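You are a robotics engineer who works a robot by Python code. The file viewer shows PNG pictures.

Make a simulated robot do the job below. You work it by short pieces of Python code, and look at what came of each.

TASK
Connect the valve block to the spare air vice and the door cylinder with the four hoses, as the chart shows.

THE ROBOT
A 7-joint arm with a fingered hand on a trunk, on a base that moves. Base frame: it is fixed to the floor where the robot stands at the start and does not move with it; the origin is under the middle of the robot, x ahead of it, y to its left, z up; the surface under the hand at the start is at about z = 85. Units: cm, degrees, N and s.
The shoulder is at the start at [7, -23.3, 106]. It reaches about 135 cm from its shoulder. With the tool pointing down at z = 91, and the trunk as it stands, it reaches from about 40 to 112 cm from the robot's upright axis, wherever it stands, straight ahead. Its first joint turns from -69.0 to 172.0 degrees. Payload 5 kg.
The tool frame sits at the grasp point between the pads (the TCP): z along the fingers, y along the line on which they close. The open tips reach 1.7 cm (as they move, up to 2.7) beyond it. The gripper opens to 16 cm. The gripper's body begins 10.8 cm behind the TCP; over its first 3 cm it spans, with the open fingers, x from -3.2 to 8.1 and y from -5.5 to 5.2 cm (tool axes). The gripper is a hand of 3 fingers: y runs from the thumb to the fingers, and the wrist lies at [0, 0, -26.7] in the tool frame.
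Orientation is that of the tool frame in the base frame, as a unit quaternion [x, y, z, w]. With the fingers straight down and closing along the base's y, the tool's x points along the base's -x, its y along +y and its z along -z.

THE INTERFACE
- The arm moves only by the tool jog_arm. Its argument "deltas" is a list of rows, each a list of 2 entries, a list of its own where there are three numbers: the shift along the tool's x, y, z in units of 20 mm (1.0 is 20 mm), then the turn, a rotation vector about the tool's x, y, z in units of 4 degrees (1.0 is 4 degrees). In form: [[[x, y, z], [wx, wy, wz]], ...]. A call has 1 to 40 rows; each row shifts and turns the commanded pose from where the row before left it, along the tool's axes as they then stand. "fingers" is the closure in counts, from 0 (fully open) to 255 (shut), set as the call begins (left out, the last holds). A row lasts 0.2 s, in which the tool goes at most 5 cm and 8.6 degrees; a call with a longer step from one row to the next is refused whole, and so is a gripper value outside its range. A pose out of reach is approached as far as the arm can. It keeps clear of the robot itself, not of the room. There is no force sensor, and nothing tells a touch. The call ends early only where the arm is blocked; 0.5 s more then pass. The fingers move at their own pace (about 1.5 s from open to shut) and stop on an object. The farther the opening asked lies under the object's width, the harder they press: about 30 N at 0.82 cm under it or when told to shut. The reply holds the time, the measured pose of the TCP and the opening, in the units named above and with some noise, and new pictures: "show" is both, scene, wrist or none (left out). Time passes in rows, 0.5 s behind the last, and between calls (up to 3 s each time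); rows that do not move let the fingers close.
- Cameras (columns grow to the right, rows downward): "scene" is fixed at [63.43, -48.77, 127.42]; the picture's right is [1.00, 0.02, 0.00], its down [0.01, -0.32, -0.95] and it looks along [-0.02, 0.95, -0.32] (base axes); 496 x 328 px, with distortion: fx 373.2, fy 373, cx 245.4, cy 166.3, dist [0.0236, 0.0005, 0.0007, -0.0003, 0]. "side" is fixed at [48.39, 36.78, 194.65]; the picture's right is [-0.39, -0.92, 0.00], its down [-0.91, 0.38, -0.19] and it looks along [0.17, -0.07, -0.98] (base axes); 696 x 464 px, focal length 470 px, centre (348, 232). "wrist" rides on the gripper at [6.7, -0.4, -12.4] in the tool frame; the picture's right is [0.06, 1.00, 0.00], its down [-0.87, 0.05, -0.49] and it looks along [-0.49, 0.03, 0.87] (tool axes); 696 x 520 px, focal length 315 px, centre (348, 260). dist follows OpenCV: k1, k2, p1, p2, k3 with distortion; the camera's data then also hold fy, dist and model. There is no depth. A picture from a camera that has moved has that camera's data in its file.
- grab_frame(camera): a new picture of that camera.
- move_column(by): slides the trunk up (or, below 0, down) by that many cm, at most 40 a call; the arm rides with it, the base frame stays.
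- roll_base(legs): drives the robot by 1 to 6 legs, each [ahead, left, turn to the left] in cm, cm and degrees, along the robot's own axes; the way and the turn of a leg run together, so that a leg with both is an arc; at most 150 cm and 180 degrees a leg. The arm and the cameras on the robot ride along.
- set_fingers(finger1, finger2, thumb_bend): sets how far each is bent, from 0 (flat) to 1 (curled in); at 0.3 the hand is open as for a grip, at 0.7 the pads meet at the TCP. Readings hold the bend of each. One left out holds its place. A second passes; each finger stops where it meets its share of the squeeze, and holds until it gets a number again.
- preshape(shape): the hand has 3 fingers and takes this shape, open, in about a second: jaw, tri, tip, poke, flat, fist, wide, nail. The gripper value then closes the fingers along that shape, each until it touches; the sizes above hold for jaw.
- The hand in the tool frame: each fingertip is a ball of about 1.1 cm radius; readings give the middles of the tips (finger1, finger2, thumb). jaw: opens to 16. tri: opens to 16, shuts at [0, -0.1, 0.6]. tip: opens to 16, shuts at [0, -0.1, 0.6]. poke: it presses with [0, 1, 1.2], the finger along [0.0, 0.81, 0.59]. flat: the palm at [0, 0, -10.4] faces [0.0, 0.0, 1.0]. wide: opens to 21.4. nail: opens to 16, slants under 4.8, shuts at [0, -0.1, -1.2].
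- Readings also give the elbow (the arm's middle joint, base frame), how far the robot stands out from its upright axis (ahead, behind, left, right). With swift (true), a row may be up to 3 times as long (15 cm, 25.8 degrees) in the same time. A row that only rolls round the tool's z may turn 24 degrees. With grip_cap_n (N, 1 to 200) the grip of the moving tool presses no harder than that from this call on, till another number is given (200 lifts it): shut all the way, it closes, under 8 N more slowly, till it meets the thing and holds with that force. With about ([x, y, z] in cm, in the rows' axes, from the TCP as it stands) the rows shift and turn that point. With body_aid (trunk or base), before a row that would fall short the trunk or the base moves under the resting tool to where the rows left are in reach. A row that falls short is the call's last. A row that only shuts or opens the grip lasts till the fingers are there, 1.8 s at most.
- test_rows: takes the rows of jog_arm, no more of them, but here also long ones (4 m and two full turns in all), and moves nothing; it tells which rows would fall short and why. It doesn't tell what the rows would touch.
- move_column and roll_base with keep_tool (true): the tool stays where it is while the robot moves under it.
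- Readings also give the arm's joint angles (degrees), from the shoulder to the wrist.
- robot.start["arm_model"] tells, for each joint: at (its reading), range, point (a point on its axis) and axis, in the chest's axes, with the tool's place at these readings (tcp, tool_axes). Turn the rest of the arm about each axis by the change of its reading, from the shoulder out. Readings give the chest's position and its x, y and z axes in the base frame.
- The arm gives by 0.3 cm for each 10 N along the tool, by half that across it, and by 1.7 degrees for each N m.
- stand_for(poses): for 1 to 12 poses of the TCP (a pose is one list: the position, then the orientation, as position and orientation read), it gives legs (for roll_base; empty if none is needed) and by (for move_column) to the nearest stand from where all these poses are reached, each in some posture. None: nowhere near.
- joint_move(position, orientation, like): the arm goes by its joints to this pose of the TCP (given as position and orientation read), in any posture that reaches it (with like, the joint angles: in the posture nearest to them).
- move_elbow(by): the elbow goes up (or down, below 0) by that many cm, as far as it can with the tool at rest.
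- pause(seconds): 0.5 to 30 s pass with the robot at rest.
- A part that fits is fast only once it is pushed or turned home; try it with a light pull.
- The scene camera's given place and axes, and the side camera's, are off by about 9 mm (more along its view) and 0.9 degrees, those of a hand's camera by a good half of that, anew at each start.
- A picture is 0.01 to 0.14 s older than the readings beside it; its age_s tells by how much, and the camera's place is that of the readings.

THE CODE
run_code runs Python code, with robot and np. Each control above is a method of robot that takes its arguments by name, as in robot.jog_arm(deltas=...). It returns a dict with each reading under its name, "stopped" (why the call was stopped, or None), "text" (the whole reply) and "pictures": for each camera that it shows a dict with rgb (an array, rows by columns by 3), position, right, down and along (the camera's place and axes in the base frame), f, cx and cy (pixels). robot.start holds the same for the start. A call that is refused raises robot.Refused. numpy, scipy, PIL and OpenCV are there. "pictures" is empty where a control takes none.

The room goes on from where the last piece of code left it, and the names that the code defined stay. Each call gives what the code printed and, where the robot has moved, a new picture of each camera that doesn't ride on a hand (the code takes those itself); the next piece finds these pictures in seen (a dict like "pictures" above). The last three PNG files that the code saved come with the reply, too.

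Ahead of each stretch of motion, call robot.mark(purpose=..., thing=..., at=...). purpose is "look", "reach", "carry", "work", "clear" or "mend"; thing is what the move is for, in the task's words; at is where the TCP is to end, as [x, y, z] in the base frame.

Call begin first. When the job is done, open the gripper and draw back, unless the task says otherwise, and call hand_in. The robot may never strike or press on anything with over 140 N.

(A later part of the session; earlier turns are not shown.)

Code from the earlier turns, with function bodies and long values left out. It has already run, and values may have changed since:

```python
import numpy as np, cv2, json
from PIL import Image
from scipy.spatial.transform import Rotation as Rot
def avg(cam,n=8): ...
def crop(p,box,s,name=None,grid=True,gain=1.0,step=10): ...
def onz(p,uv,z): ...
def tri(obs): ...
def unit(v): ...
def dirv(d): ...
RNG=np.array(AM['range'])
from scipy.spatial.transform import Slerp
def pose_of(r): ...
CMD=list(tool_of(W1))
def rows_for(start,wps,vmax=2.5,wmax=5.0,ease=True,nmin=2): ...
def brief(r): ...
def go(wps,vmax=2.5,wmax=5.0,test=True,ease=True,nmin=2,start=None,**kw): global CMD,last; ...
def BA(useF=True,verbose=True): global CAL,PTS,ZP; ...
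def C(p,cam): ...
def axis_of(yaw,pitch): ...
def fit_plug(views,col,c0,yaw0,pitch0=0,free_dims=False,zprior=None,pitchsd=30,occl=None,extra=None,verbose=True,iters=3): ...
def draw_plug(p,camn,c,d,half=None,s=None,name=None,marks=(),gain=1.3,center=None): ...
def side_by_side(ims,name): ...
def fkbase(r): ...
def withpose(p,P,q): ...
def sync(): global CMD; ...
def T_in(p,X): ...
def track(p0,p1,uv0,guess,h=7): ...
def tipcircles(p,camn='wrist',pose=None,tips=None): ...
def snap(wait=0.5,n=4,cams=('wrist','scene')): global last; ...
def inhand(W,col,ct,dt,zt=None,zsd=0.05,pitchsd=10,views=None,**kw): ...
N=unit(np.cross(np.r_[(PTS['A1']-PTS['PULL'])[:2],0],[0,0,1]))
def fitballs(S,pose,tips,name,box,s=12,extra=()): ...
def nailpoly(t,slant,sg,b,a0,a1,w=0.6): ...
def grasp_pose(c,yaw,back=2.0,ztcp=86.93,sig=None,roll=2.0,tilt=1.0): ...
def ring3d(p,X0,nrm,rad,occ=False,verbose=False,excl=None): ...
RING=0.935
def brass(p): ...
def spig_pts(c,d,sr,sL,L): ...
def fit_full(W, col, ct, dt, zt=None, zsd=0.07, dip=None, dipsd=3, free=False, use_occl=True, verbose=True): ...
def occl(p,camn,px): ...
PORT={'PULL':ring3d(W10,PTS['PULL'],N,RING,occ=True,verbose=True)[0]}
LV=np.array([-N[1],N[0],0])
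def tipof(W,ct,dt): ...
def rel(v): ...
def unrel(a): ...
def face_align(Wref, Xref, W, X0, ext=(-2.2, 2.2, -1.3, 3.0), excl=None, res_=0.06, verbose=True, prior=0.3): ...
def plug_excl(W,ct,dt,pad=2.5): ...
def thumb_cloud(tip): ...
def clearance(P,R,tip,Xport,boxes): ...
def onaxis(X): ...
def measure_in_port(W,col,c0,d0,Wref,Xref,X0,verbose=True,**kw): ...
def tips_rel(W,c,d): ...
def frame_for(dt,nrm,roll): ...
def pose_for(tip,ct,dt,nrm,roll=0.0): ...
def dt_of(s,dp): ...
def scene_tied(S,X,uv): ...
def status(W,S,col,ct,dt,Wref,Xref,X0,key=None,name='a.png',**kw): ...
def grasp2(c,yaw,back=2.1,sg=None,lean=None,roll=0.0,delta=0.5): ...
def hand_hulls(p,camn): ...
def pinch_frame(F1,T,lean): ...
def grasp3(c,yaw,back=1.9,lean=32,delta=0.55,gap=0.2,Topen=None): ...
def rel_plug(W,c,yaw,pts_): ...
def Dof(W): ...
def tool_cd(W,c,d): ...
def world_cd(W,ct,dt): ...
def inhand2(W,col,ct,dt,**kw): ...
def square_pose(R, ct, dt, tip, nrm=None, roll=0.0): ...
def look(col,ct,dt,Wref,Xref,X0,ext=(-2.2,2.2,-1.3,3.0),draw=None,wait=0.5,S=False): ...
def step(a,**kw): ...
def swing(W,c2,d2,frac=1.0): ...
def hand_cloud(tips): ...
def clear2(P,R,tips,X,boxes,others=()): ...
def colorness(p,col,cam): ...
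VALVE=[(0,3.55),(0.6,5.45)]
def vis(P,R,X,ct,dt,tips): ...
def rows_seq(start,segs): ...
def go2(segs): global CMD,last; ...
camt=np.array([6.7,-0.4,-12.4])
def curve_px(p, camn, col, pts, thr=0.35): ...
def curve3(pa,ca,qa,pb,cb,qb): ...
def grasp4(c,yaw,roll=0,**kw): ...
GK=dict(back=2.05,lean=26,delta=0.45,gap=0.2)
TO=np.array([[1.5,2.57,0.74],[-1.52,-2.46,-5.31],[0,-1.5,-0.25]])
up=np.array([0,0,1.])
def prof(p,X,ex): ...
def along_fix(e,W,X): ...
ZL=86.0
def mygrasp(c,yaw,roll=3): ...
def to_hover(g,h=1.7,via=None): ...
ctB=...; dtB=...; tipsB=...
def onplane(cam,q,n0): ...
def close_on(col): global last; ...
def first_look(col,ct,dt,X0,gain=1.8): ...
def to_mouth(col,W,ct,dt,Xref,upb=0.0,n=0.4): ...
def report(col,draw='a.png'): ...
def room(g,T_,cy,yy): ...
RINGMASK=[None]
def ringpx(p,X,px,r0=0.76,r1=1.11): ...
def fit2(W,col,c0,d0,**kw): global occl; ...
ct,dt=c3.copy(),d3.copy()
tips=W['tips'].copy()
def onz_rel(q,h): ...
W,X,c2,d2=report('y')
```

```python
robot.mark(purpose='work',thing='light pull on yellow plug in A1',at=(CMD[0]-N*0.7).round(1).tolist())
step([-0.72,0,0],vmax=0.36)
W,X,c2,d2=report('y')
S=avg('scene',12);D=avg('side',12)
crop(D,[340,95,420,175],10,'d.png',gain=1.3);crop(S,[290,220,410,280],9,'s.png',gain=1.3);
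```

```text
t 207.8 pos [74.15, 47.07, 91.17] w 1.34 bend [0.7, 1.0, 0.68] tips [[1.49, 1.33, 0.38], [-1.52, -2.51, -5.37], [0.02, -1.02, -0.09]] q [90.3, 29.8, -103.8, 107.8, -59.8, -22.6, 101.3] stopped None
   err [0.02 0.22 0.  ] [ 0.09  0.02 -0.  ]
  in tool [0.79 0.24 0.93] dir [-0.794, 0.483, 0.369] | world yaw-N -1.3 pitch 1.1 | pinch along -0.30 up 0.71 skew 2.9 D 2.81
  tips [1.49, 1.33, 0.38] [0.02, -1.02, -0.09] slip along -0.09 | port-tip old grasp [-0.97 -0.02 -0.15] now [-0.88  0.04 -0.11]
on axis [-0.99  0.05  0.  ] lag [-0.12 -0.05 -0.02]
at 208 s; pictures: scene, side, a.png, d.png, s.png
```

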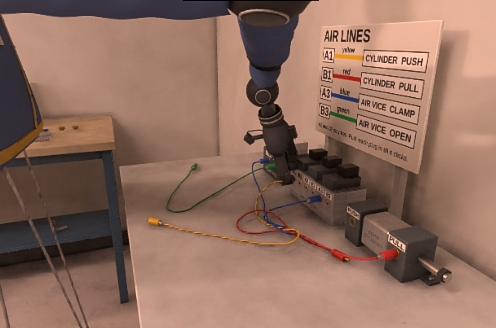

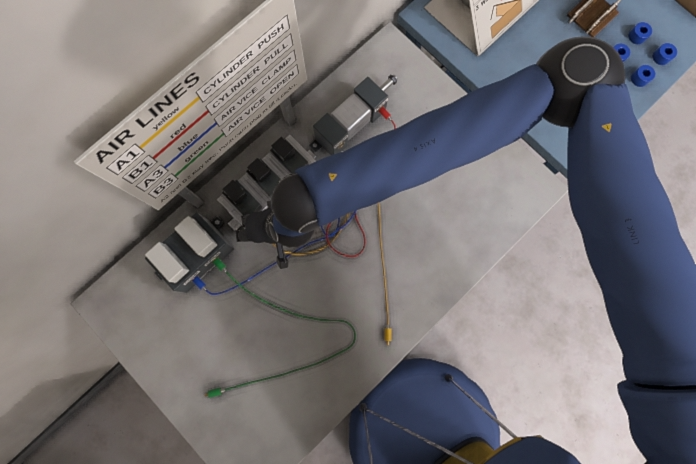

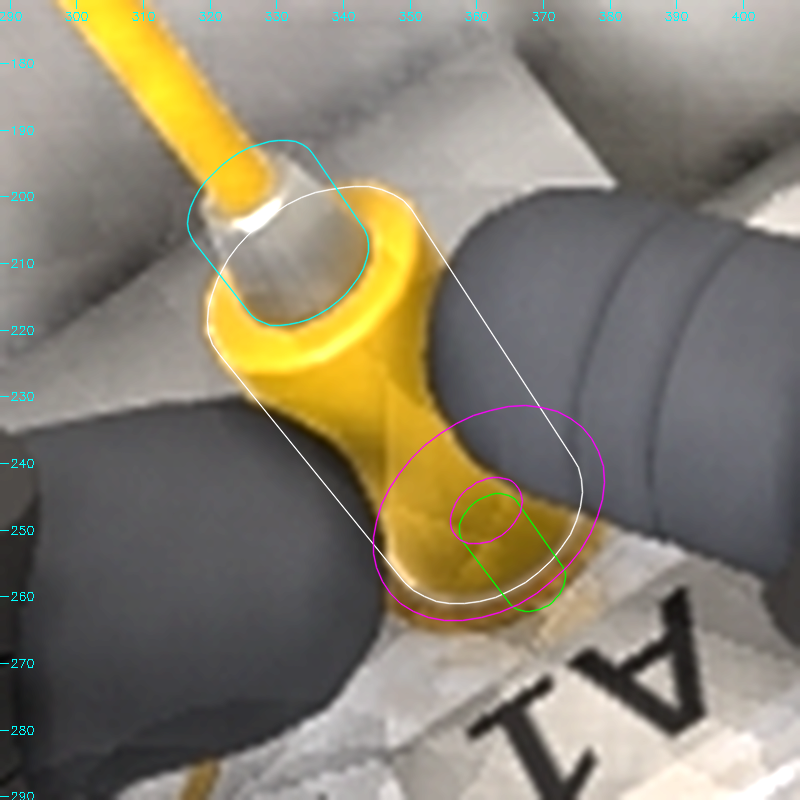

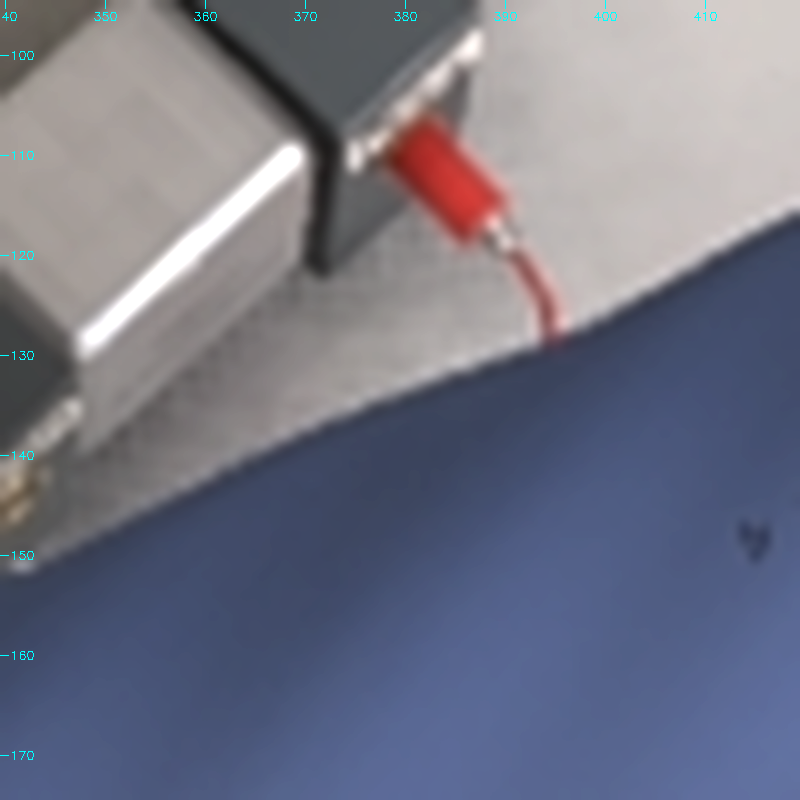

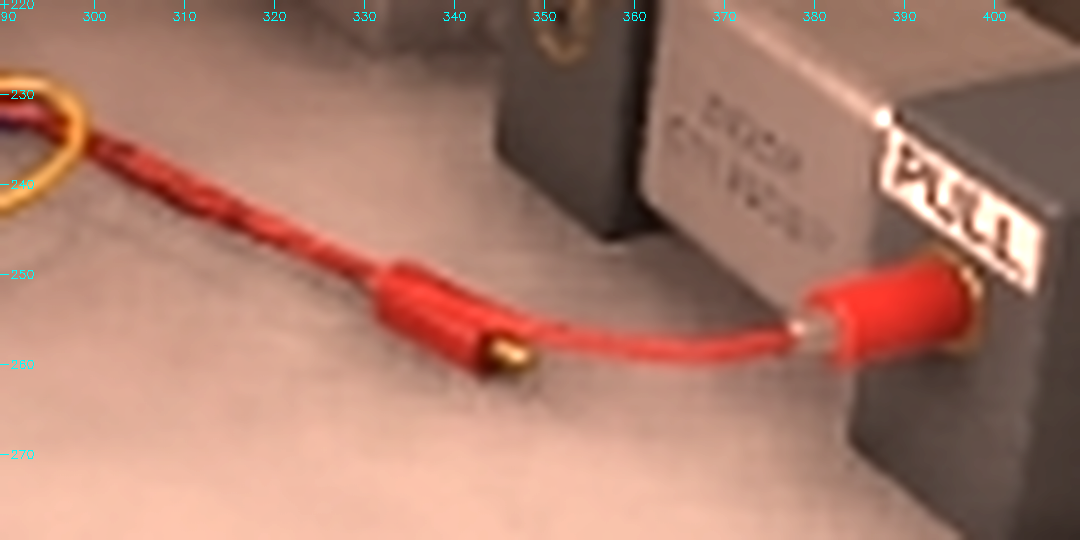

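```python
step([-0.25,0,0],vmax=0.3)
W,X,c2,d2=report('y')
cd=C(D,'side');cs=C(S,'scene')
r1c,e=tri([(cd,np.array([371.6,154.3])),(cs,np.array([337.8,255.2]))]);print(r1c,e)
r1t,e=tri([(cd,np.array([375.4,147.0])),(cs,np.array([347.5,259.0]))]);print(r1t,e)
r1r=onz(cd,np.array([368.5,161.5]),r1c[2]);yr=np.degrees(np.arctan2(*(r1t-r1r)[1::-1]));print(r1r,yr)
hs=np.array([(394.5,127),(393,133),(389,142),(383,152),(378,160),(372,169.5),(366,179),(360,189)],float)
cs_=np.array([(376,257.5),(367,258.6),(357,257.8),(348,255.5),(338,251),(328,248.5),(316,243),(304,237.5)],float)
cs_=curve_px(S,'scene','r',cs_)
H=curve3(D,'side',hs,S,'scene',cs_);M=np.array([dirv(yr),dirv(yr+90),[0,0,1]])
for h in H: print(h,M@(h[:3]-r1c))
```

```text
t 208.9 pos [74.04, 47.02, 91.16] w 1.38 bend [0.69, 1.0, 0.68] tips [[1.46, 1.38, 0.35], [-1.52, -2.51, -5.37], [-0.03, -0.99, -0.18]] q [90.3, 29.9, -103.9, 108.1, -60.0, -22.8, 101.6] stopped None
   err [ 0.14  0.26 -0.01] [-0.03 -0.17 -0.17]
  in tool [0.79 0.36 0.98] dir [-0.788, 0.496, 0.364] | world yaw-N -0.6 pitch 1.6 | pinch along -0.35 up 0.78 skew 3.9 D 2.85
  tips [1.46, 1.38, 0.35] [-0.03, -0.99, -0.18] slip along -0.01 | port-tip old grasp [-0.79  0.09 -0.2 ] now [-0.78  0.02 -0.17]
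on axis [-0.96  0.04  0.  ] lag [-0.27 -0.05 -0.01]
[80.93 16.19 86.02] [array([0.1, 0.4]), array([ 0.5, -0.1])]
[82.34 14.62 86.16] [array([-0., -0.]), array([-0.1,  0. ])]
[79.67 17.6  86.02] -48.072018288554574
[83.95  9.24 89.74  0.11] [ 7.2  -2.4   3.72]
[82.87 10.06 89.32  0.11] [ 5.86 -2.65  3.3 ]
[81.42 11.68 88.63  0.08] [ 3.69 -2.66  2.61]
[79.82 13.9  88.24  0.09] [ 0.97 -2.36  2.22]
[78.62 15.69 87.76  0.07] [-1.17 -2.06  1.74]
[77.13 17.87 87.4   0.02] [-3.79 -1.71  1.38]
[75.62 20.06 87.1   0.1 ] [-6.42 -1.37  1.08]
[74.15 22.21 86.2   4.15] [-9.01 -1.02  0.18]
at 209 s; pictures: scene, side, a.png
```

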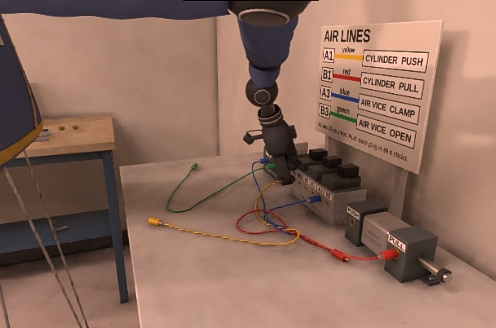

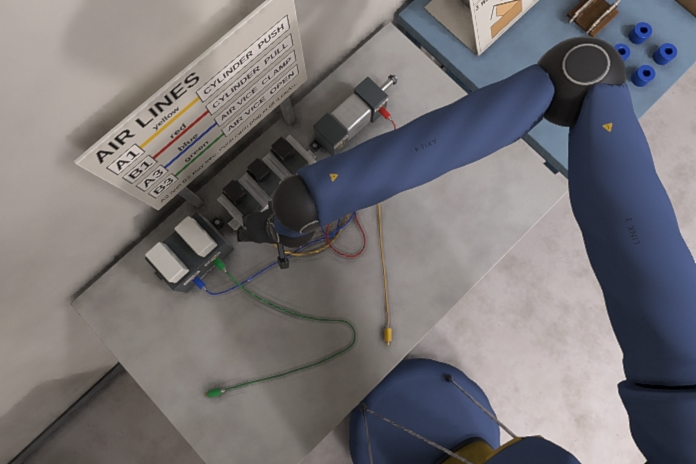

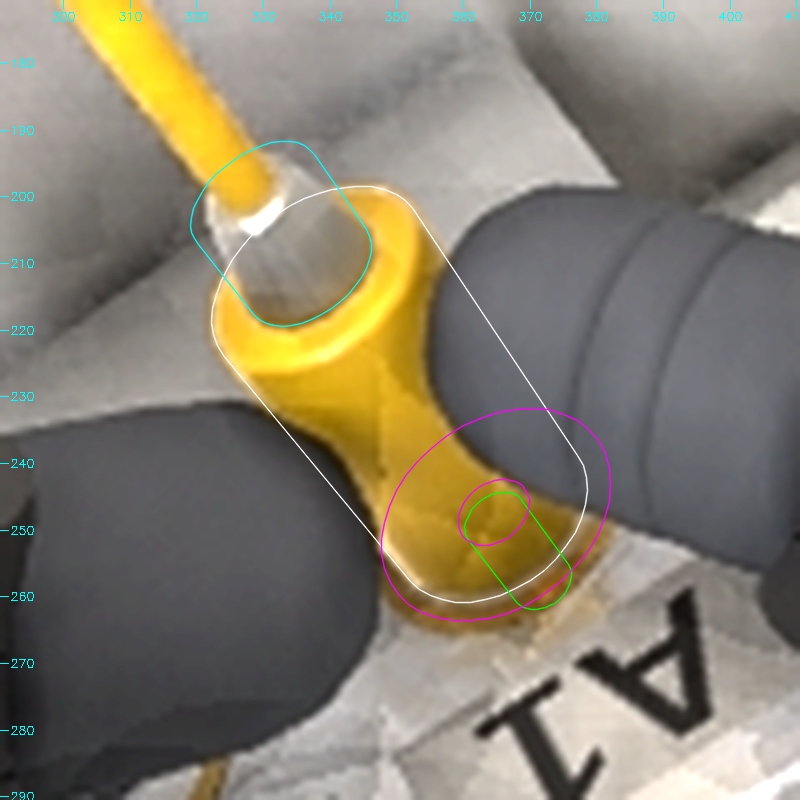

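```python
PORT['A1']=X.copy()
cr=np.r_[r1c[:2]+[0,0.1],ZL]
XP=np.array([84.84,22.8,90.1])
print('r1 rel PUSH',rel(cr-XP),'PULL rel',rel(PORT['PULL']-XP),[ (k,rel(PTS[k]-PTS['PUSH'])) for k in ('c1','c2','c3','c4','c5','c6','c7','c8')])
def boxdist(w,lo,hi):
    d=np.maximum(lo-w,w-hi);return np.where((d>0).any(1),np.linalg.norm(np.clip(d,0,None),axis=1),d.max(1)).min()
CYL=[(np.array([0,-2.4,-5]),np.array([7,2.4,3.4])),(np.array([0,-15.3,-5]),np.array([7,-10.5,3.4])),(np.array([0.4,-11,-5]),np.array([6.6,-2,3.0]))]
def cylroom(g,T_):
    o={}
    for k,p in hand_cloud(T_).items():
        w=g[0]+g[1].apply(p)-XP;w=np.c_[w@N,w@LV,w[:,2]];o[k]=round(float(min(boxdist(w,*b) for b in CYL)),2)
    return o
for lean in (26,32):
  GK['lean']=lean
  for dy in (0,15):
    for roll in (0,4,8):
        g=mygrasp(cr,yr+dy,roll);o=cylroom(g,TO);print(lean,dy,roll,{k:v for k,v in o.items() if v<2.5})
GK['lean']=26
g=mygrasp(cr,yr,4);wps=to_hover(g,h=3)
print(len(rows_for(CMD,wps,2.8,6)),robot.test_rows(deltas=rows_for(CMD,wps+[g],2.8,6))['text'])
```

```text
r1 rel PUSH [-5.95 -4.71 -4.1 ] PULL rel [  0.01 -12.93   0.07] [('c1', array([  0.08, -15.35,  -4.63])), ('c2', array([  0.11, -10.72,  -4.73])), ('c3', array([  6.76, -15.25,   3.38])), ('c4', array([  6.84, -10.69,   3.35])), ('c5', array([ 6.84, -2.44,  3.36])), ('c6', array([6.76, 2.25, 3.33])), ('c7', array([ 0.23, -2.29, -4.79])), ('c8', array([ 0.08,  2.16, -4.56]))]
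26 0 0 {'f1dist': 2.13, 'f1mid': 1.92, 'f1prox': 2.04}
26 0 4 {'f1dist': 1.93, 'f1mid': 1.75, 'f1prox': 1.59}
26 0 8 {'f1dist': 1.74, 'f1mid': 1.29, 'f1prox': 1.15}
26 15 0 {'f1mid': 2.49}
26 15 4 {'f1dist': 2.41, 'f1mid': 2.32, 'f1prox': 2.42}
26 15 8 {'f1dist': 2.25, 'f1mid': 2.13, 'f1prox': 2.01}
32 0 0 {'f1dist': 2.21, 'f1mid': 2.01, 'f1prox': 2.29}
32 0 4 {'f1dist': 1.99, 'f1mid': 1.84, 'f1prox': 1.85}
32 0 8 {'f1dist': 1.79, 'f1mid': 1.58, 'f1prox': 1.44}
32 15 0 {}
32 15 4 {'f1mid': 2.46}
32 15 8 {'f1dist': 2.42, 'f1mid': 2.26, 'f1prox': 2.47}
16 every row is in reach
fingertips at the last pose, as now bent (base frame): [[81.3, 17.8, 86.5], [76.2, 14.7, 91.2], [79.3, 15.7, 86.7]]
at 209 s; pictures: scene, side
```

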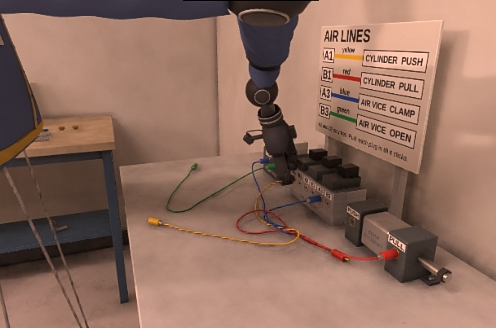

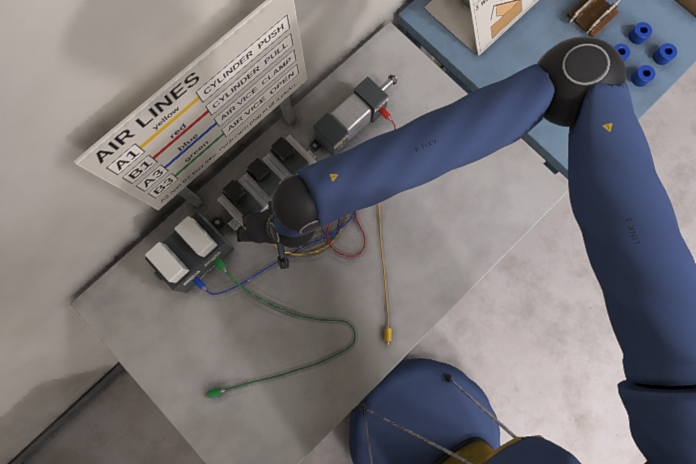

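```python
GK['lean']=28
g=mygrasp(cr,yr,7);l=dirv(yr+90)
for s,h in [(1.15,3.0),(1.15,1.3),(0.55,0.78),(0,0)]:
    print(s,h,{k:v for k,v in cylroom((g[0]+l*s+[0,0,h],g[1]),TO).items() if v<2.5})
XB1=PORT['A1']-LV*3.35
for nm,(c_,d_,t_) in {'g':(np.array([0.56,0.84,1.18]),unit(np.array([-0.759,0.465,0.456])),np.array([[1.47,1.91,.58],TO[1],[.04,-.59,.16]])),'b2':(ctB,dtB,tipsB),'y':(ct,dt,tips)}.items():
    for roll in (0,-10,-20,-28):
        P,R=square_pose(mygrasp(cr,yr,3)[1],c_,d_,XB1+N*1.0,roll=roll);o=clear2(P,R,t_,XB1,VALVE)
        hc=hand_cloud(t_);w=P+R.apply(np.vstack([hc['f1dist'],hc['f1mid']]))-XB1;o2=np.hypot(np.hypot(w@LV-3.35,w[:,2])-0.765,np.clip(-2.9-w@N,0,9)).min()
        print(nm,roll,'neigh %.2f'%o2,{k:v for k,v in o.items() if v<0.8})
```

```text
1.15 3.0 {'f1dist': 0.68, 'f1mid': 0.53, 'f1prox': 1.21}
1.15 1.3 {'f1dist': 0.68, 'f1mid': 0.48, 'f1prox': 0.29, 'f2prox': 2.42}
0.55 0.78 {'f1dist': 1.26, 'f1mid': 1.01, 'f1prox': 0.84}
0 0 {'f1dist': 1.8, 'f1mid': 1.5, 'f1prox': 1.35}
g 0 neigh 0.30 {'f1dist': 0.76, 'f1mid': 0.34, 'f2prox': 0.65}
g -10 neigh 0.51 {'f1dist': 0.76, 'f1mid': 0.34, 'f2prox': 0.51}
g -20 neigh 0.75 {'f1dist': 0.76, 'f1mid': 0.34, 'f2prox': 0.27}
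g -28 neigh 0.94 {'f1dist': 0.76, 'f1mid': 0.34, 'f2mid': 0.67, 'f2prox': 0.12}
b2 0 neigh 0.22 {'f1dist': 0.69, 'f1mid': 0.24, 'f2mid': 0.36, 'f2prox': 0.19, 'thdist': 0.78}
b2 -10 neigh 0.43 {'f1dist': 0.69, 'f1mid': 0.24, 'f2dist': 0.78, 'f2mid': 0.28, 'f2prox': 0.04, 'thdist': 0.78}
b2 -20 neigh 0.61 {'f1dist': 0.69, 'f1mid': 0.24, 'f2dist': 0.77, 'f2mid': 0.22, 'f2prox': -0.17, 'thdist': 0.78}
b2 -28 neigh 0.77 {'f1dist': 0.69, 'f1mid': 0.24, 'f2dist': 0.77, 'f2mid': 0.15, 'f2prox': -0.34, 'thdist': 0.78}
y 0 neigh 0.38 {'f1dist': 0.4, 'f1mid': -0.08, 'f2dist': 0.75, 'f2mid': 0.1, 'f2prox': 0.19, 'thdist': 0.65}
y -10 neigh 0.60 {'f1dist': 0.4, 'f1mid': -0.08, 'f2dist': 0.58, 'f2mid': 0.02, 'f2prox': 0.2, 'thdist': 0.65}
y -20 neigh 0.85 {'f1dist': 0.42, 'f1mid': -0.05, 'f2dist': 0.5, 'f2mid': -0.05, 'f2prox': -0.15, 'thdist': 0.65}
y -28 neigh 1.03 {'f1dist': 0.42, 'f1mid': -0.04, 'f2dist': 0.5, 'f2mid': -0.2, 'f2prox': -0.47, 'thdist': 0.65}
at 209 s; pictures: none, as the robot has not moved
```

```python
robot.mark(purpose='clear',thing='yellow plug in A1',at=(CMD[0]+unrel([-3,0,3])).round(1).tolist())
last=robot.set_fingers(finger1=0.635,thumb_bend=0.62);brief(last)
GK['back']=2.12
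g=mygrasp(cr,yr,7)
robot.mark(purpose='reach',thing='free red hose plug',at=g[0].round(1).tolist())
P0,R0=CMD;sl=Slerp([0,1],Rot.concatenate([R0,g[1]]));hov=g[0]+l*0.4+[0,0,3.5]
wps=[(P0+unrel([-0.9,0,1.6]),R0),(P0+unrel([-3.2,-0.8,3.6]),sl(0.04)),(P0+unrel([-4.6,-14,5.0]),sl(0.45)),(hov+unrel([-0.8,2.0,2.6]),sl(0.93)),(hov,g[1])]
print([min(cylroom(w,TO).values()) for w in wps])
go(wps,vmax=2.6,wmax=5.5)
last=robot.set_fingers(finger1=0.625,thumb_bend=0.64);brief(last)
RINGMASK[0]=None
W,S=snap(0)
Image.fromarray(W['rgb']).save('w.png')
fit_plug([(W,'wrist')],'r',cr,yr,0,pitchsd=1.5,occl=occl)
c,yaw,pit=fit_plug([(W,'wrist')],'r',cr,yr,0,zprior=(ZL,0.02),pitchsd=1.5,occl=occl)
draw_plug(W,'wrist',c,axis_of(yaw,pit),name='a.png',gain=1.5,half=80);print('lag',CMD[0]-pose_of(last)[0])
crop(S,[290,200,410,280],8,'s.png',gain=1.3);
```

```text
t 210.3 pos [73.8, 46.89, 91.09] w 3.39 bend [0.62, 1.0, 0.62] tips [[1.44, 2.56, 0.71], [-1.52, -2.51, -5.37], [-0.05, -2.03, -0.35]] q [90.3, 29.9, -103.9, 108.2, -60.1, -22.7, 101.6] stopped None
[18.22, 19.08, 11.02, 2.43, 1.27]
t 214.0 pos [80.55, 16.4, 90.44] w 3.22 bend [0.63, 1.0, 0.63] tips [[1.5, 2.56, 0.59], [-1.52, -2.51, -5.37], [0.03, -1.93, -0.27]] q [100.9, 37.3, -122.6, 109.7, -75.4, -26.5, 157.2] stopped None
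   err [-0.09  0.14  0.16] [-0.37  0.26 -0.13]
t 214.9 pos [80.55, 16.42, 90.45] w 3.05 bend [0.62, 1.0, 0.65] tips [[1.5, 2.55, 0.59], [-1.52, -2.51, -5.37], [0.05, -1.5, -0.33]] q [100.9, 37.3, -122.6, 109.7, -75.4, -26.6, 157.2] stopped None
plug c [81.32 16.05 85.47] yaw -50.4 pitch 0.4 r 0.765 L 2.860 off [0.18] sd [0.05 0.06 0.09 0.2  0.93] rms 0.44
plug c [81.02 16.4  85.98] yaw -50.4 pitch -2.4 r 0.764 L 2.860 off [-0.17] sd [0.01 0.02 0.02 0.19 0.67] rms 0.42
lag [ 0.09 -0.16 -0.17]
at 215 s; pictures: scene, side, w.png, a.png, s.png
```

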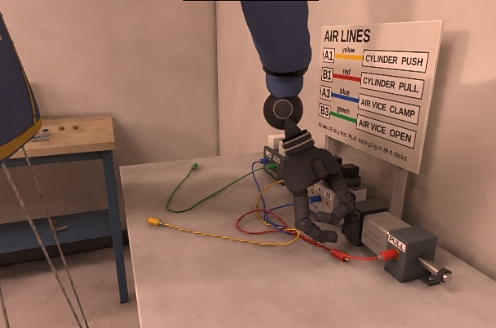

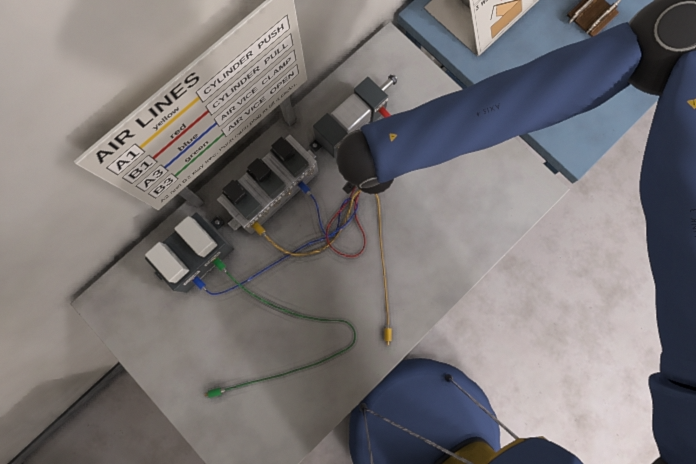

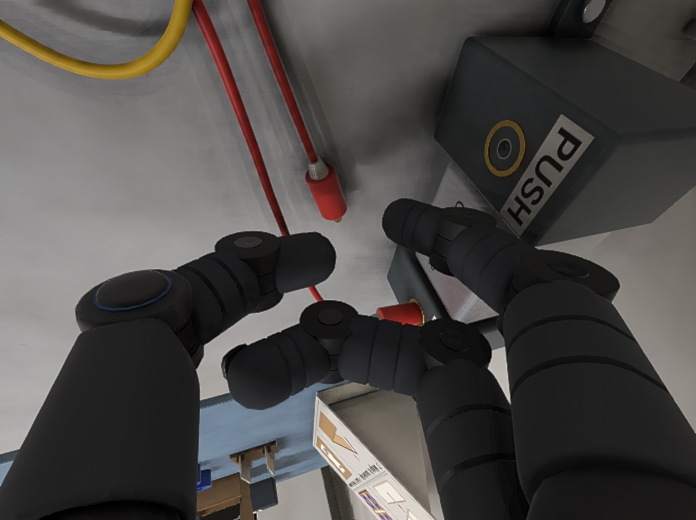

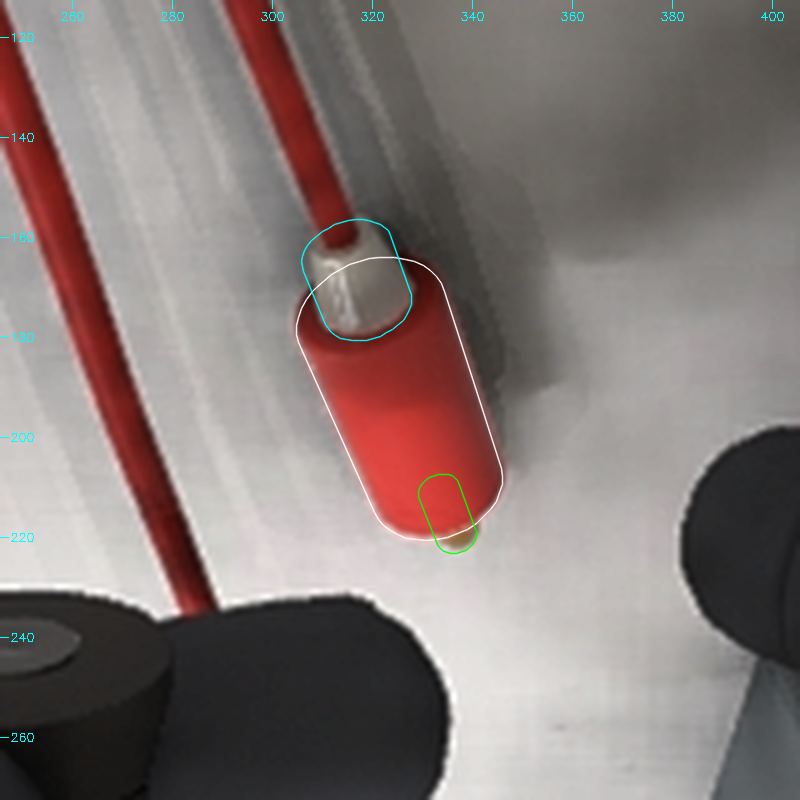

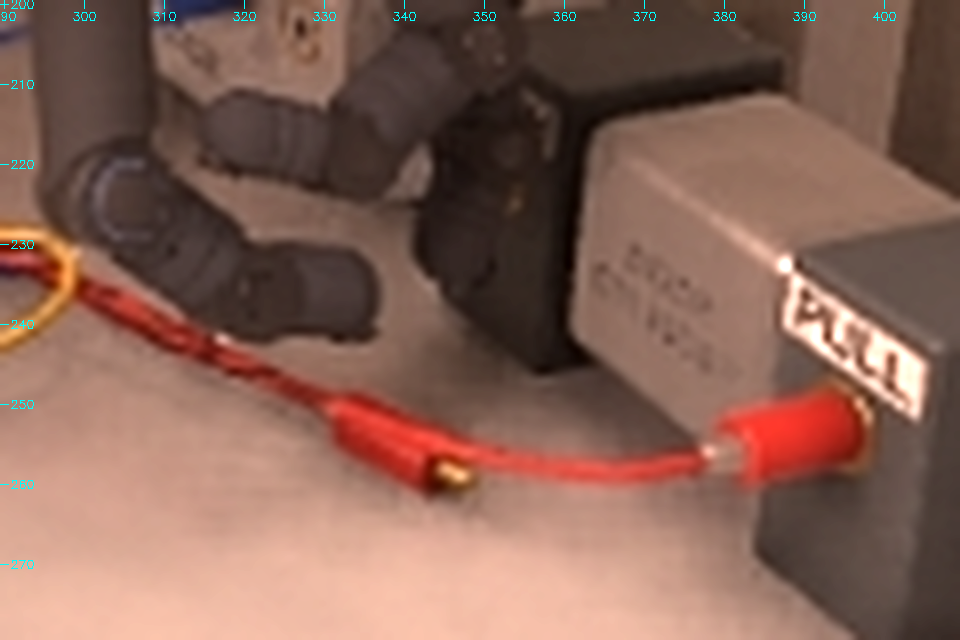

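```python
sync()
XPn=ring3d(W,XP,N,RING,occ=True,verbose=True)[0];print(rel(XPn-XP));WPUSH=W;XPUSH2=XPn.copy()
XP=(XP+XPn)/2
cw_=curve_px(W,'wrist','r',[(283,230),(270,198),(255,157),(238,108),(220,60),(203,18)])
cs_=curve_px(S,'scene','r',[(376,257.5),(367,258.6),(357,257.8),(349,255.8)])
cs_=np.vstack([cs_,[(340,252.4),(332,249.6),(324,246.3),(316,243),(304,237.5)]])
H=curve3(W,'wrist',cw_,S,'scene',cs_);M=np.array([dirv(yaw),dirv(yaw+90),[0,0,1]])
for h in H[:24:4]: print(h,M@(h[:3]-c))
print(rel_plug(W,c,yaw,W['tips']),RNG)
g=mygrasp(c,yaw,7);g=(g[0]+[0,0,0.05],g[1]);l=dirv(yaw+90)
for s,h in [(0.95,2.9),(0.95,1.3),(0.5,0.75),(0,0)]:
    print(s,h,{k:v for k,v in cylroom((g[0]+l*s+[0,0,h],g[1]),W['tips']).items() if v<2.5},[ (M@(g[0]+l*s+[0,0,h]+g[1].apply(t)-c)).round(2) for t in W['tips'][[0,2]]])
```

```text
ring uv [502.97 148.67] r 0.935 n 90 mad 0.003 X [84.84 22.82 90.07]
[ 0.    0.02 -0.03]
[78.54 15.38 88.09  0.26] [-0.79 -2.57  2.11]
[77.85 16.47 87.88  0.05] [-2.07 -2.41  1.9 ]
[77.25 17.42 87.67  0.12] [-3.19 -2.26  1.69]
[76.75 18.28 87.46  0.19] [-4.17 -2.1   1.48]
[76.27 19.06 87.31  0.22] [-5.08 -1.98  1.33]
[75.83 19.77 87.19  0.1 ] [-5.9  -1.86  1.21]
[array([-0.66,  2.63,  4.19]), array([-2.09, -4.11,  8.97]), array([-0.9 , -1.76,  4.28])] [[ -66.  170.]
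 [ -23.  147.]
 [-147.  147.]
 [   2.  144.]
 [ -84.   84.]
 [-115.  115.]
 [-172.  172.]]
0.95 2.9 {'f1dist': 0.75, 'f1mid': 0.54, 'f1prox': 1.11} [array([-0.39,  3.31,  3.48]), array([-0.8 , -1.07,  3.53])]
0.95 1.3 {'f1dist': 0.75, 'f1mid': 0.45, 'f1prox': 0.2, 'f2prox': 2.45} [array([-0.39,  3.31,  1.88]), array([-0.8 , -1.07,  1.93])]
0.5 0.75 {'f1dist': 1.19, 'f1mid': 0.83, 'f1prox': 0.6} [array([-0.39,  2.86,  1.33]), array([-0.8 , -1.52,  1.38])]
0 0 {'f1dist': 1.68, 'f1mid': 1.27, 'f1prox': 1.08} [array([-0.39,  2.36,  0.58]), array([-0.8 , -2.02,  0.63])]
at 215 s; pictures: none, as the robot has not moved
```

```python
g=(g[0]+dirv(yaw)*0.12,g[1]);cR,yR=c.copy(),yaw
go([(g[0]+l*0.6+up*2.6,g[1]),(g[0]+l*0.6+up*1.0,g[1]),(g[0]+l*0.3+up*0.5,g[1]),g],vmax=0.6,ease=False)
W,S=snap(0.5)
c,yaw,pit=fit_plug([(W,'wrist')],'r',cR,yR,0,zprior=(ZL,0.02),pitchsd=1.5,occl=occl)
print(rel_plug(W,c,yaw,W['tips']),'lag',CMD[0]-pose_of(last)[0]);brief(last)
draw_plug(W,'wrist',c,axis_of(yaw,pit),name='a.png',gain=1.5,half=90)
crop(S,[300,220,380,280],12,'s.png',gain=1.5);
```

```text
t 216.8 pos [80.51, 16.06, 86.74] w 2.92 bend [0.62, 1.0, 0.65] tips [[1.5, 2.55, 0.59], [-1.52, -2.51, -5.37], [0.02, -1.37, -0.39]] q [97.9, 36.6, -123.6, 107.7, -73.5, -28.9, 158.7] stopped None
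   err [ 0.01  0.03 -0.07] [-0.02 -0.34  0.19]
plug c [81.04 16.54 85.96] yaw -49.1 pitch 0.4 r 0.764 L 2.860 off [-0.28] sd [0.02 0.02 0.02 0.15 0.48] rms 0.44
[array([-0.16,  2.28,  0.48]), array([-2.  , -4.41,  5.17]), array([-0.62, -1.99,  0.62])] lag [ 0.   -0.04  0.13]
t 217.4 pos [80.5, 16.07, 86.68] w 2.97 bend [0.62, 1.0, 0.65] tips [[1.5, 2.55, 0.59], [-1.52, -2.51, -5.37], [0.02, -1.37, -0.39]] q [97.9, 36.6, -123.6, 107.6, -73.4, -28.8, 158.6] stopped None
at 217 s; pictures: scene, side, a.png, s.png
```

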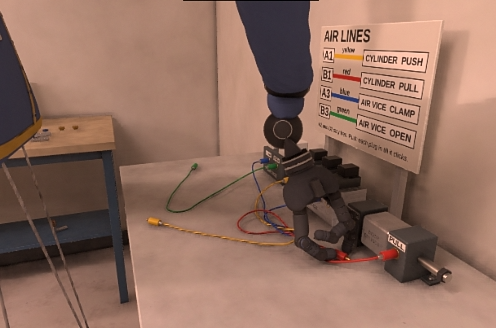

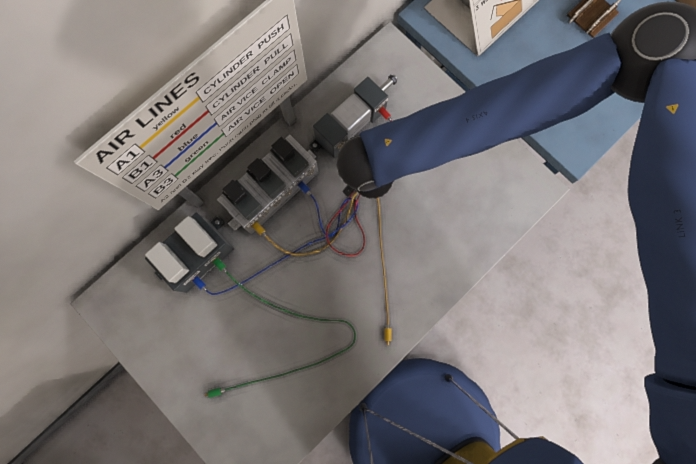

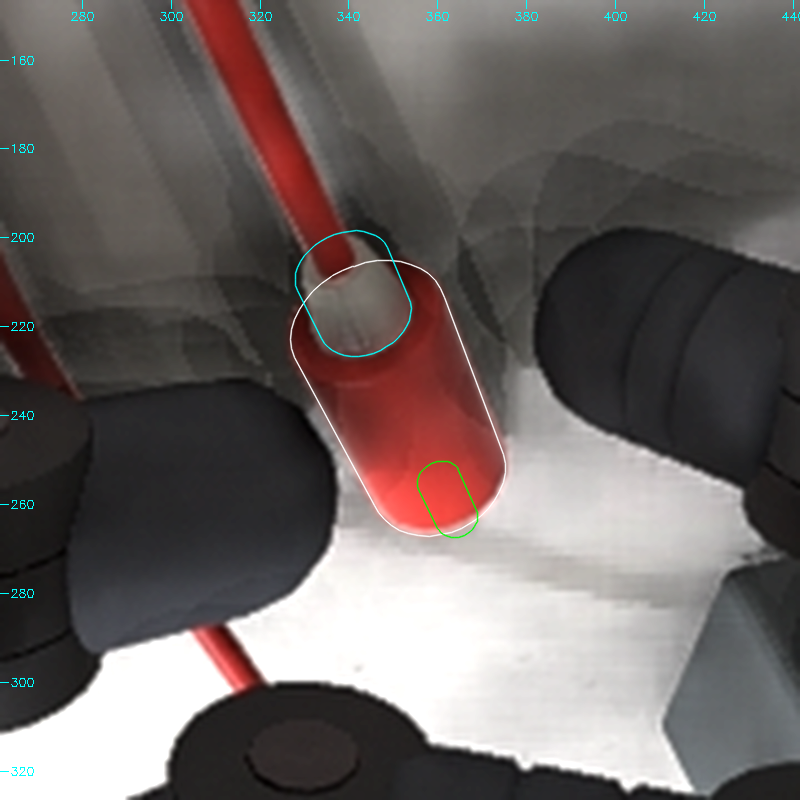

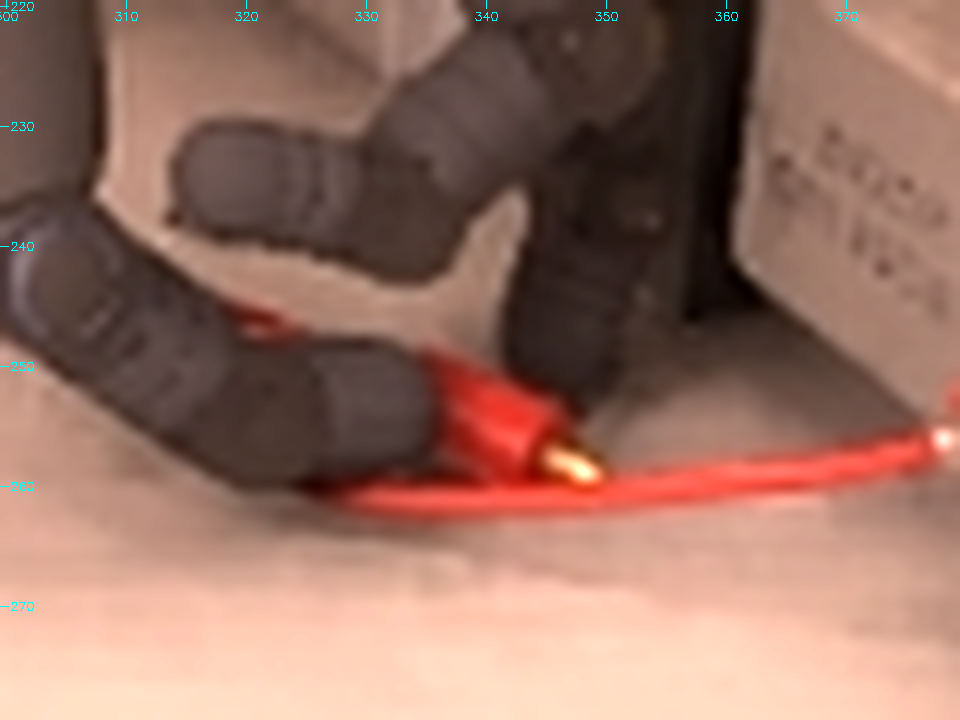

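```python
W,ct,dt,tips=close_on('r')
def roomB(ct,dt,tips,X,roll,depth=1.0,nb=3.35,boxes=VALVE):
    P,R=square_pose(CMD[1],ct,dt,X+N*depth,roll=roll);o=clear2(P,R,tips,X,boxes)
    hc=hand_cloud(tips);w=P+R.apply(np.vstack([hc['f1dist'],hc['f1mid']]))-X;o2=np.hypot(np.hypot(w@LV-nb,w[:,2])-0.765,np.clip(-2.9-w@N,0,9)).min()
    print(roll,'neigh %.2f'%o2,{k:v for k,v in o.items() if v<0.8},R.apply([0,0,1]))
for roll in (0,-8,-15,-22): roomB(ct,dt,tips,XB1,roll)
S=avg('scene',8);crop(S,[300,220,380,280],12,'s.png',gain=1.5);
```

```text
t 218.6 pos [80.75, 16.16, 86.87] w 1.88 bend [0.69, 1.0, 0.64] tips [[1.52, 1.32, 0.49], [-1.52, -2.51, -5.37], [0.06, -1.64, -0.4]] q [98.0, 36.7, -123.5, 107.7, -73.3, -29.0, 158.7] stopped None
t 219.7 pos [80.59, 16.17, 86.81] w 1.64 bend [0.68, 1.0, 0.68] tips [[1.51, 1.62, 0.53], [-1.52, -2.51, -5.37], [-0.05, -0.96, -0.23]] q [97.9, 36.7, -123.5, 107.7, -73.4, -28.9, 158.7] stopped None
t 220.2 pos [80.59, 16.17, 86.81] w 1.64 bend [0.68, 1.0, 0.68] tips [[1.51, 1.62, 0.53], [-1.52, -2.51, -5.37], [-0.05, -0.96, -0.23]] q [97.9, 36.7, -123.5, 107.7, -73.4, -28.9, 158.7] stopped None
  in tool [0.75 0.44 0.69] dir [-0.755, 0.443, 0.484] | world yaw-N -61.2 pitch -0.5 | pinch along -0.29 up 0.42 skew 6.2 D 3.11
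(array([81.1 , 16.84, 86.08]), array([ 0.76, -0.65, -0.01])) lag [-0.09 -0.14  0.  ]
0 neigh 0.04 {'f1dist': 0.39, 'f1mid': 0.06, 'f2mid': 0.59, 'f2prox': 0.39, 'thdist': 0.64} [ 0.43  0.24 -0.87]
-8 neigh 0.24 {'f1dist': 0.39, 'f1mid': 0.06, 'f2mid': 0.49, 'f2prox': 0.34, 'thdist': 0.64} [ 0.38  0.36 -0.85]
-15 neigh 0.37 {'f1dist': 0.39, 'f1mid': 0.06, 'f2mid': 0.45, 'f2prox': 0.21, 'thdist': 0.64} [ 0.35  0.45 -0.82]
-22 neigh 0.48 {'f1dist': 0.39, 'f1mid': 0.06, 'f2mid': 0.45, 'f2prox': 0.06, 'thdist': 0.64} [ 0.31  0.54 -0.78]
at 220 s; pictures: scene, side, a.png, s.png
```

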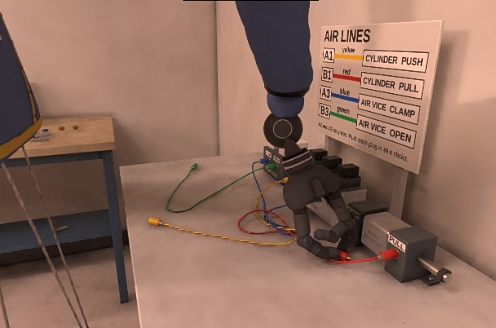

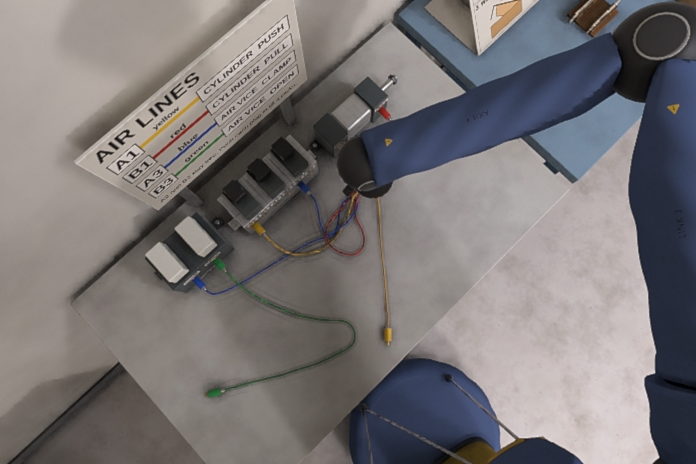

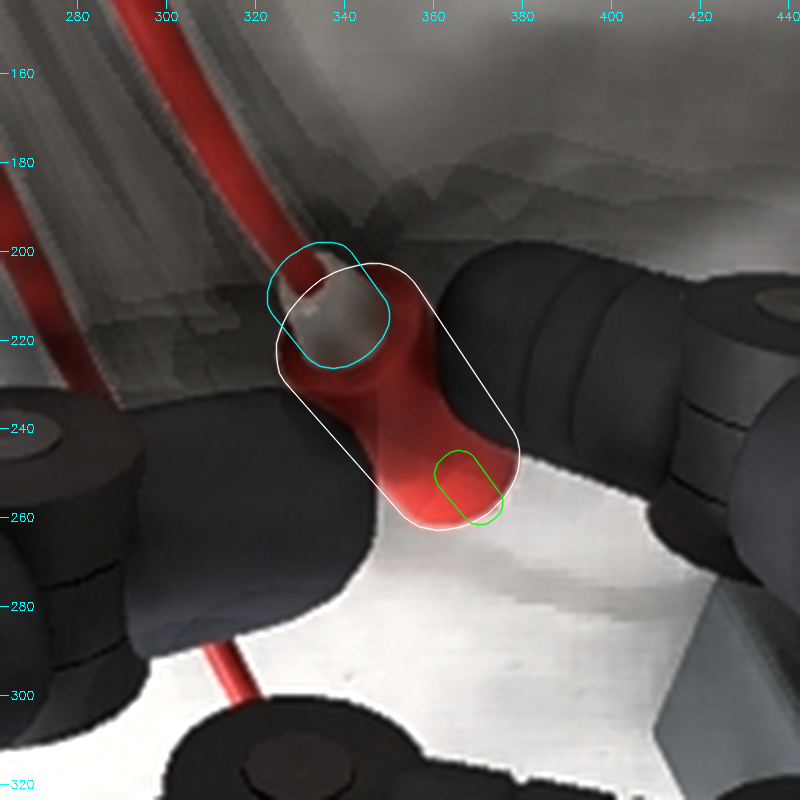

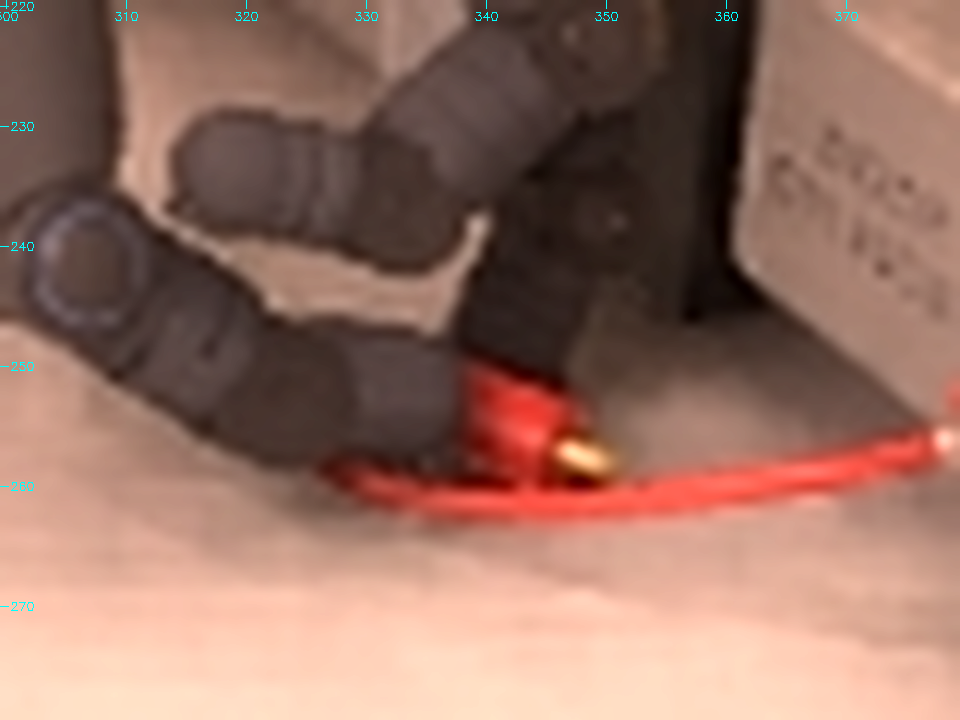

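```python
X0=np.array([75.13,48.32,90.13])-LV*3.33
ctg=ct+0.2*unit(ct-camt)
Pa,Ra=square_pose(CMD[1],ctg,dt,X0+unrel([-1.4,-0.1,-0.25]),roll=-14)
robot.mark(purpose='carry',thing='red hose plug to valve port B1',at=square_pose(CMD[1],ctg,dt,X0+N*0.8,roll=-14)[0].round(1).tolist())
P0,R0=CMD;sl=Slerp([0,1],Rot.concatenate([R0,Ra]));print(np.degrees((Ra*R0.inv()).as_rotvec()))
wps=[(P0+[-0.5,0.6,4.0],sl(0.12)),(np.array([77.5,22.5,95.0]),sl(0.5)),(np.array([74.2,32,96.0]),sl(0.82)),(Pa+unrel([-1.8,-3.0,3.6]),sl(0.98)),(Pa+unrel([-0.5,-0.5,0.8]),Ra),(Pa,Ra)]
print([min(cylroom(w,tips).values()) for w in wps],[min(clear2(w[0],w[1],tips,X0,VALVE).values()) for w in wps])
go2([([(P0+[0,0,1.4],R0)],dict(vmax=0.7,ease=False)),(wps,dict(vmax=1.5,wmax=4.5))])
W,Xs,c2,d2=first_look('r',ctg,dt,X0,gain=1.5)
```

```text
[14.33 -3.3  60.99]
[2.85, 5.37, 10.78, 14.45, 15.36, 15.5] [2.76, 4.93, 5.71, 4.73, 3.07, 2.33]
t 226.2 pos [72.81, 42.85, 90.59] w 1.59 bend [0.68, 1.0, 0.68] tips [[1.51, 1.62, 0.53], [-1.52, -2.51, -5.37], [-0.05, -0.96, -0.23]] q [94.9, 37.9, -117.5, 115.5, -36.2, -26.6, 95.0] stopped None
   rows 28 err [-0.32  0.01  0.07] [ 0.3  -0.18  0.08]
  in tool [0.66 0.42 0.99] dir [-0.757, 0.476, 0.448] | world yaw-N 0.8 pitch 3.0 | pinch along -0.47 up 0.68 skew 7.2 D 3.11
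  ring uv [380.57 272.99] r 0.947 n 74 mad 0.002 X [76.16 45.06 90.2 ]
X-X0 [-0.19 -0.09  0.07] port-tip [ 1.44 -0.15  0.23] axis-tip dist 1.685
at 227 s; pictures: scene, side, w.png, a.png, s.png
```

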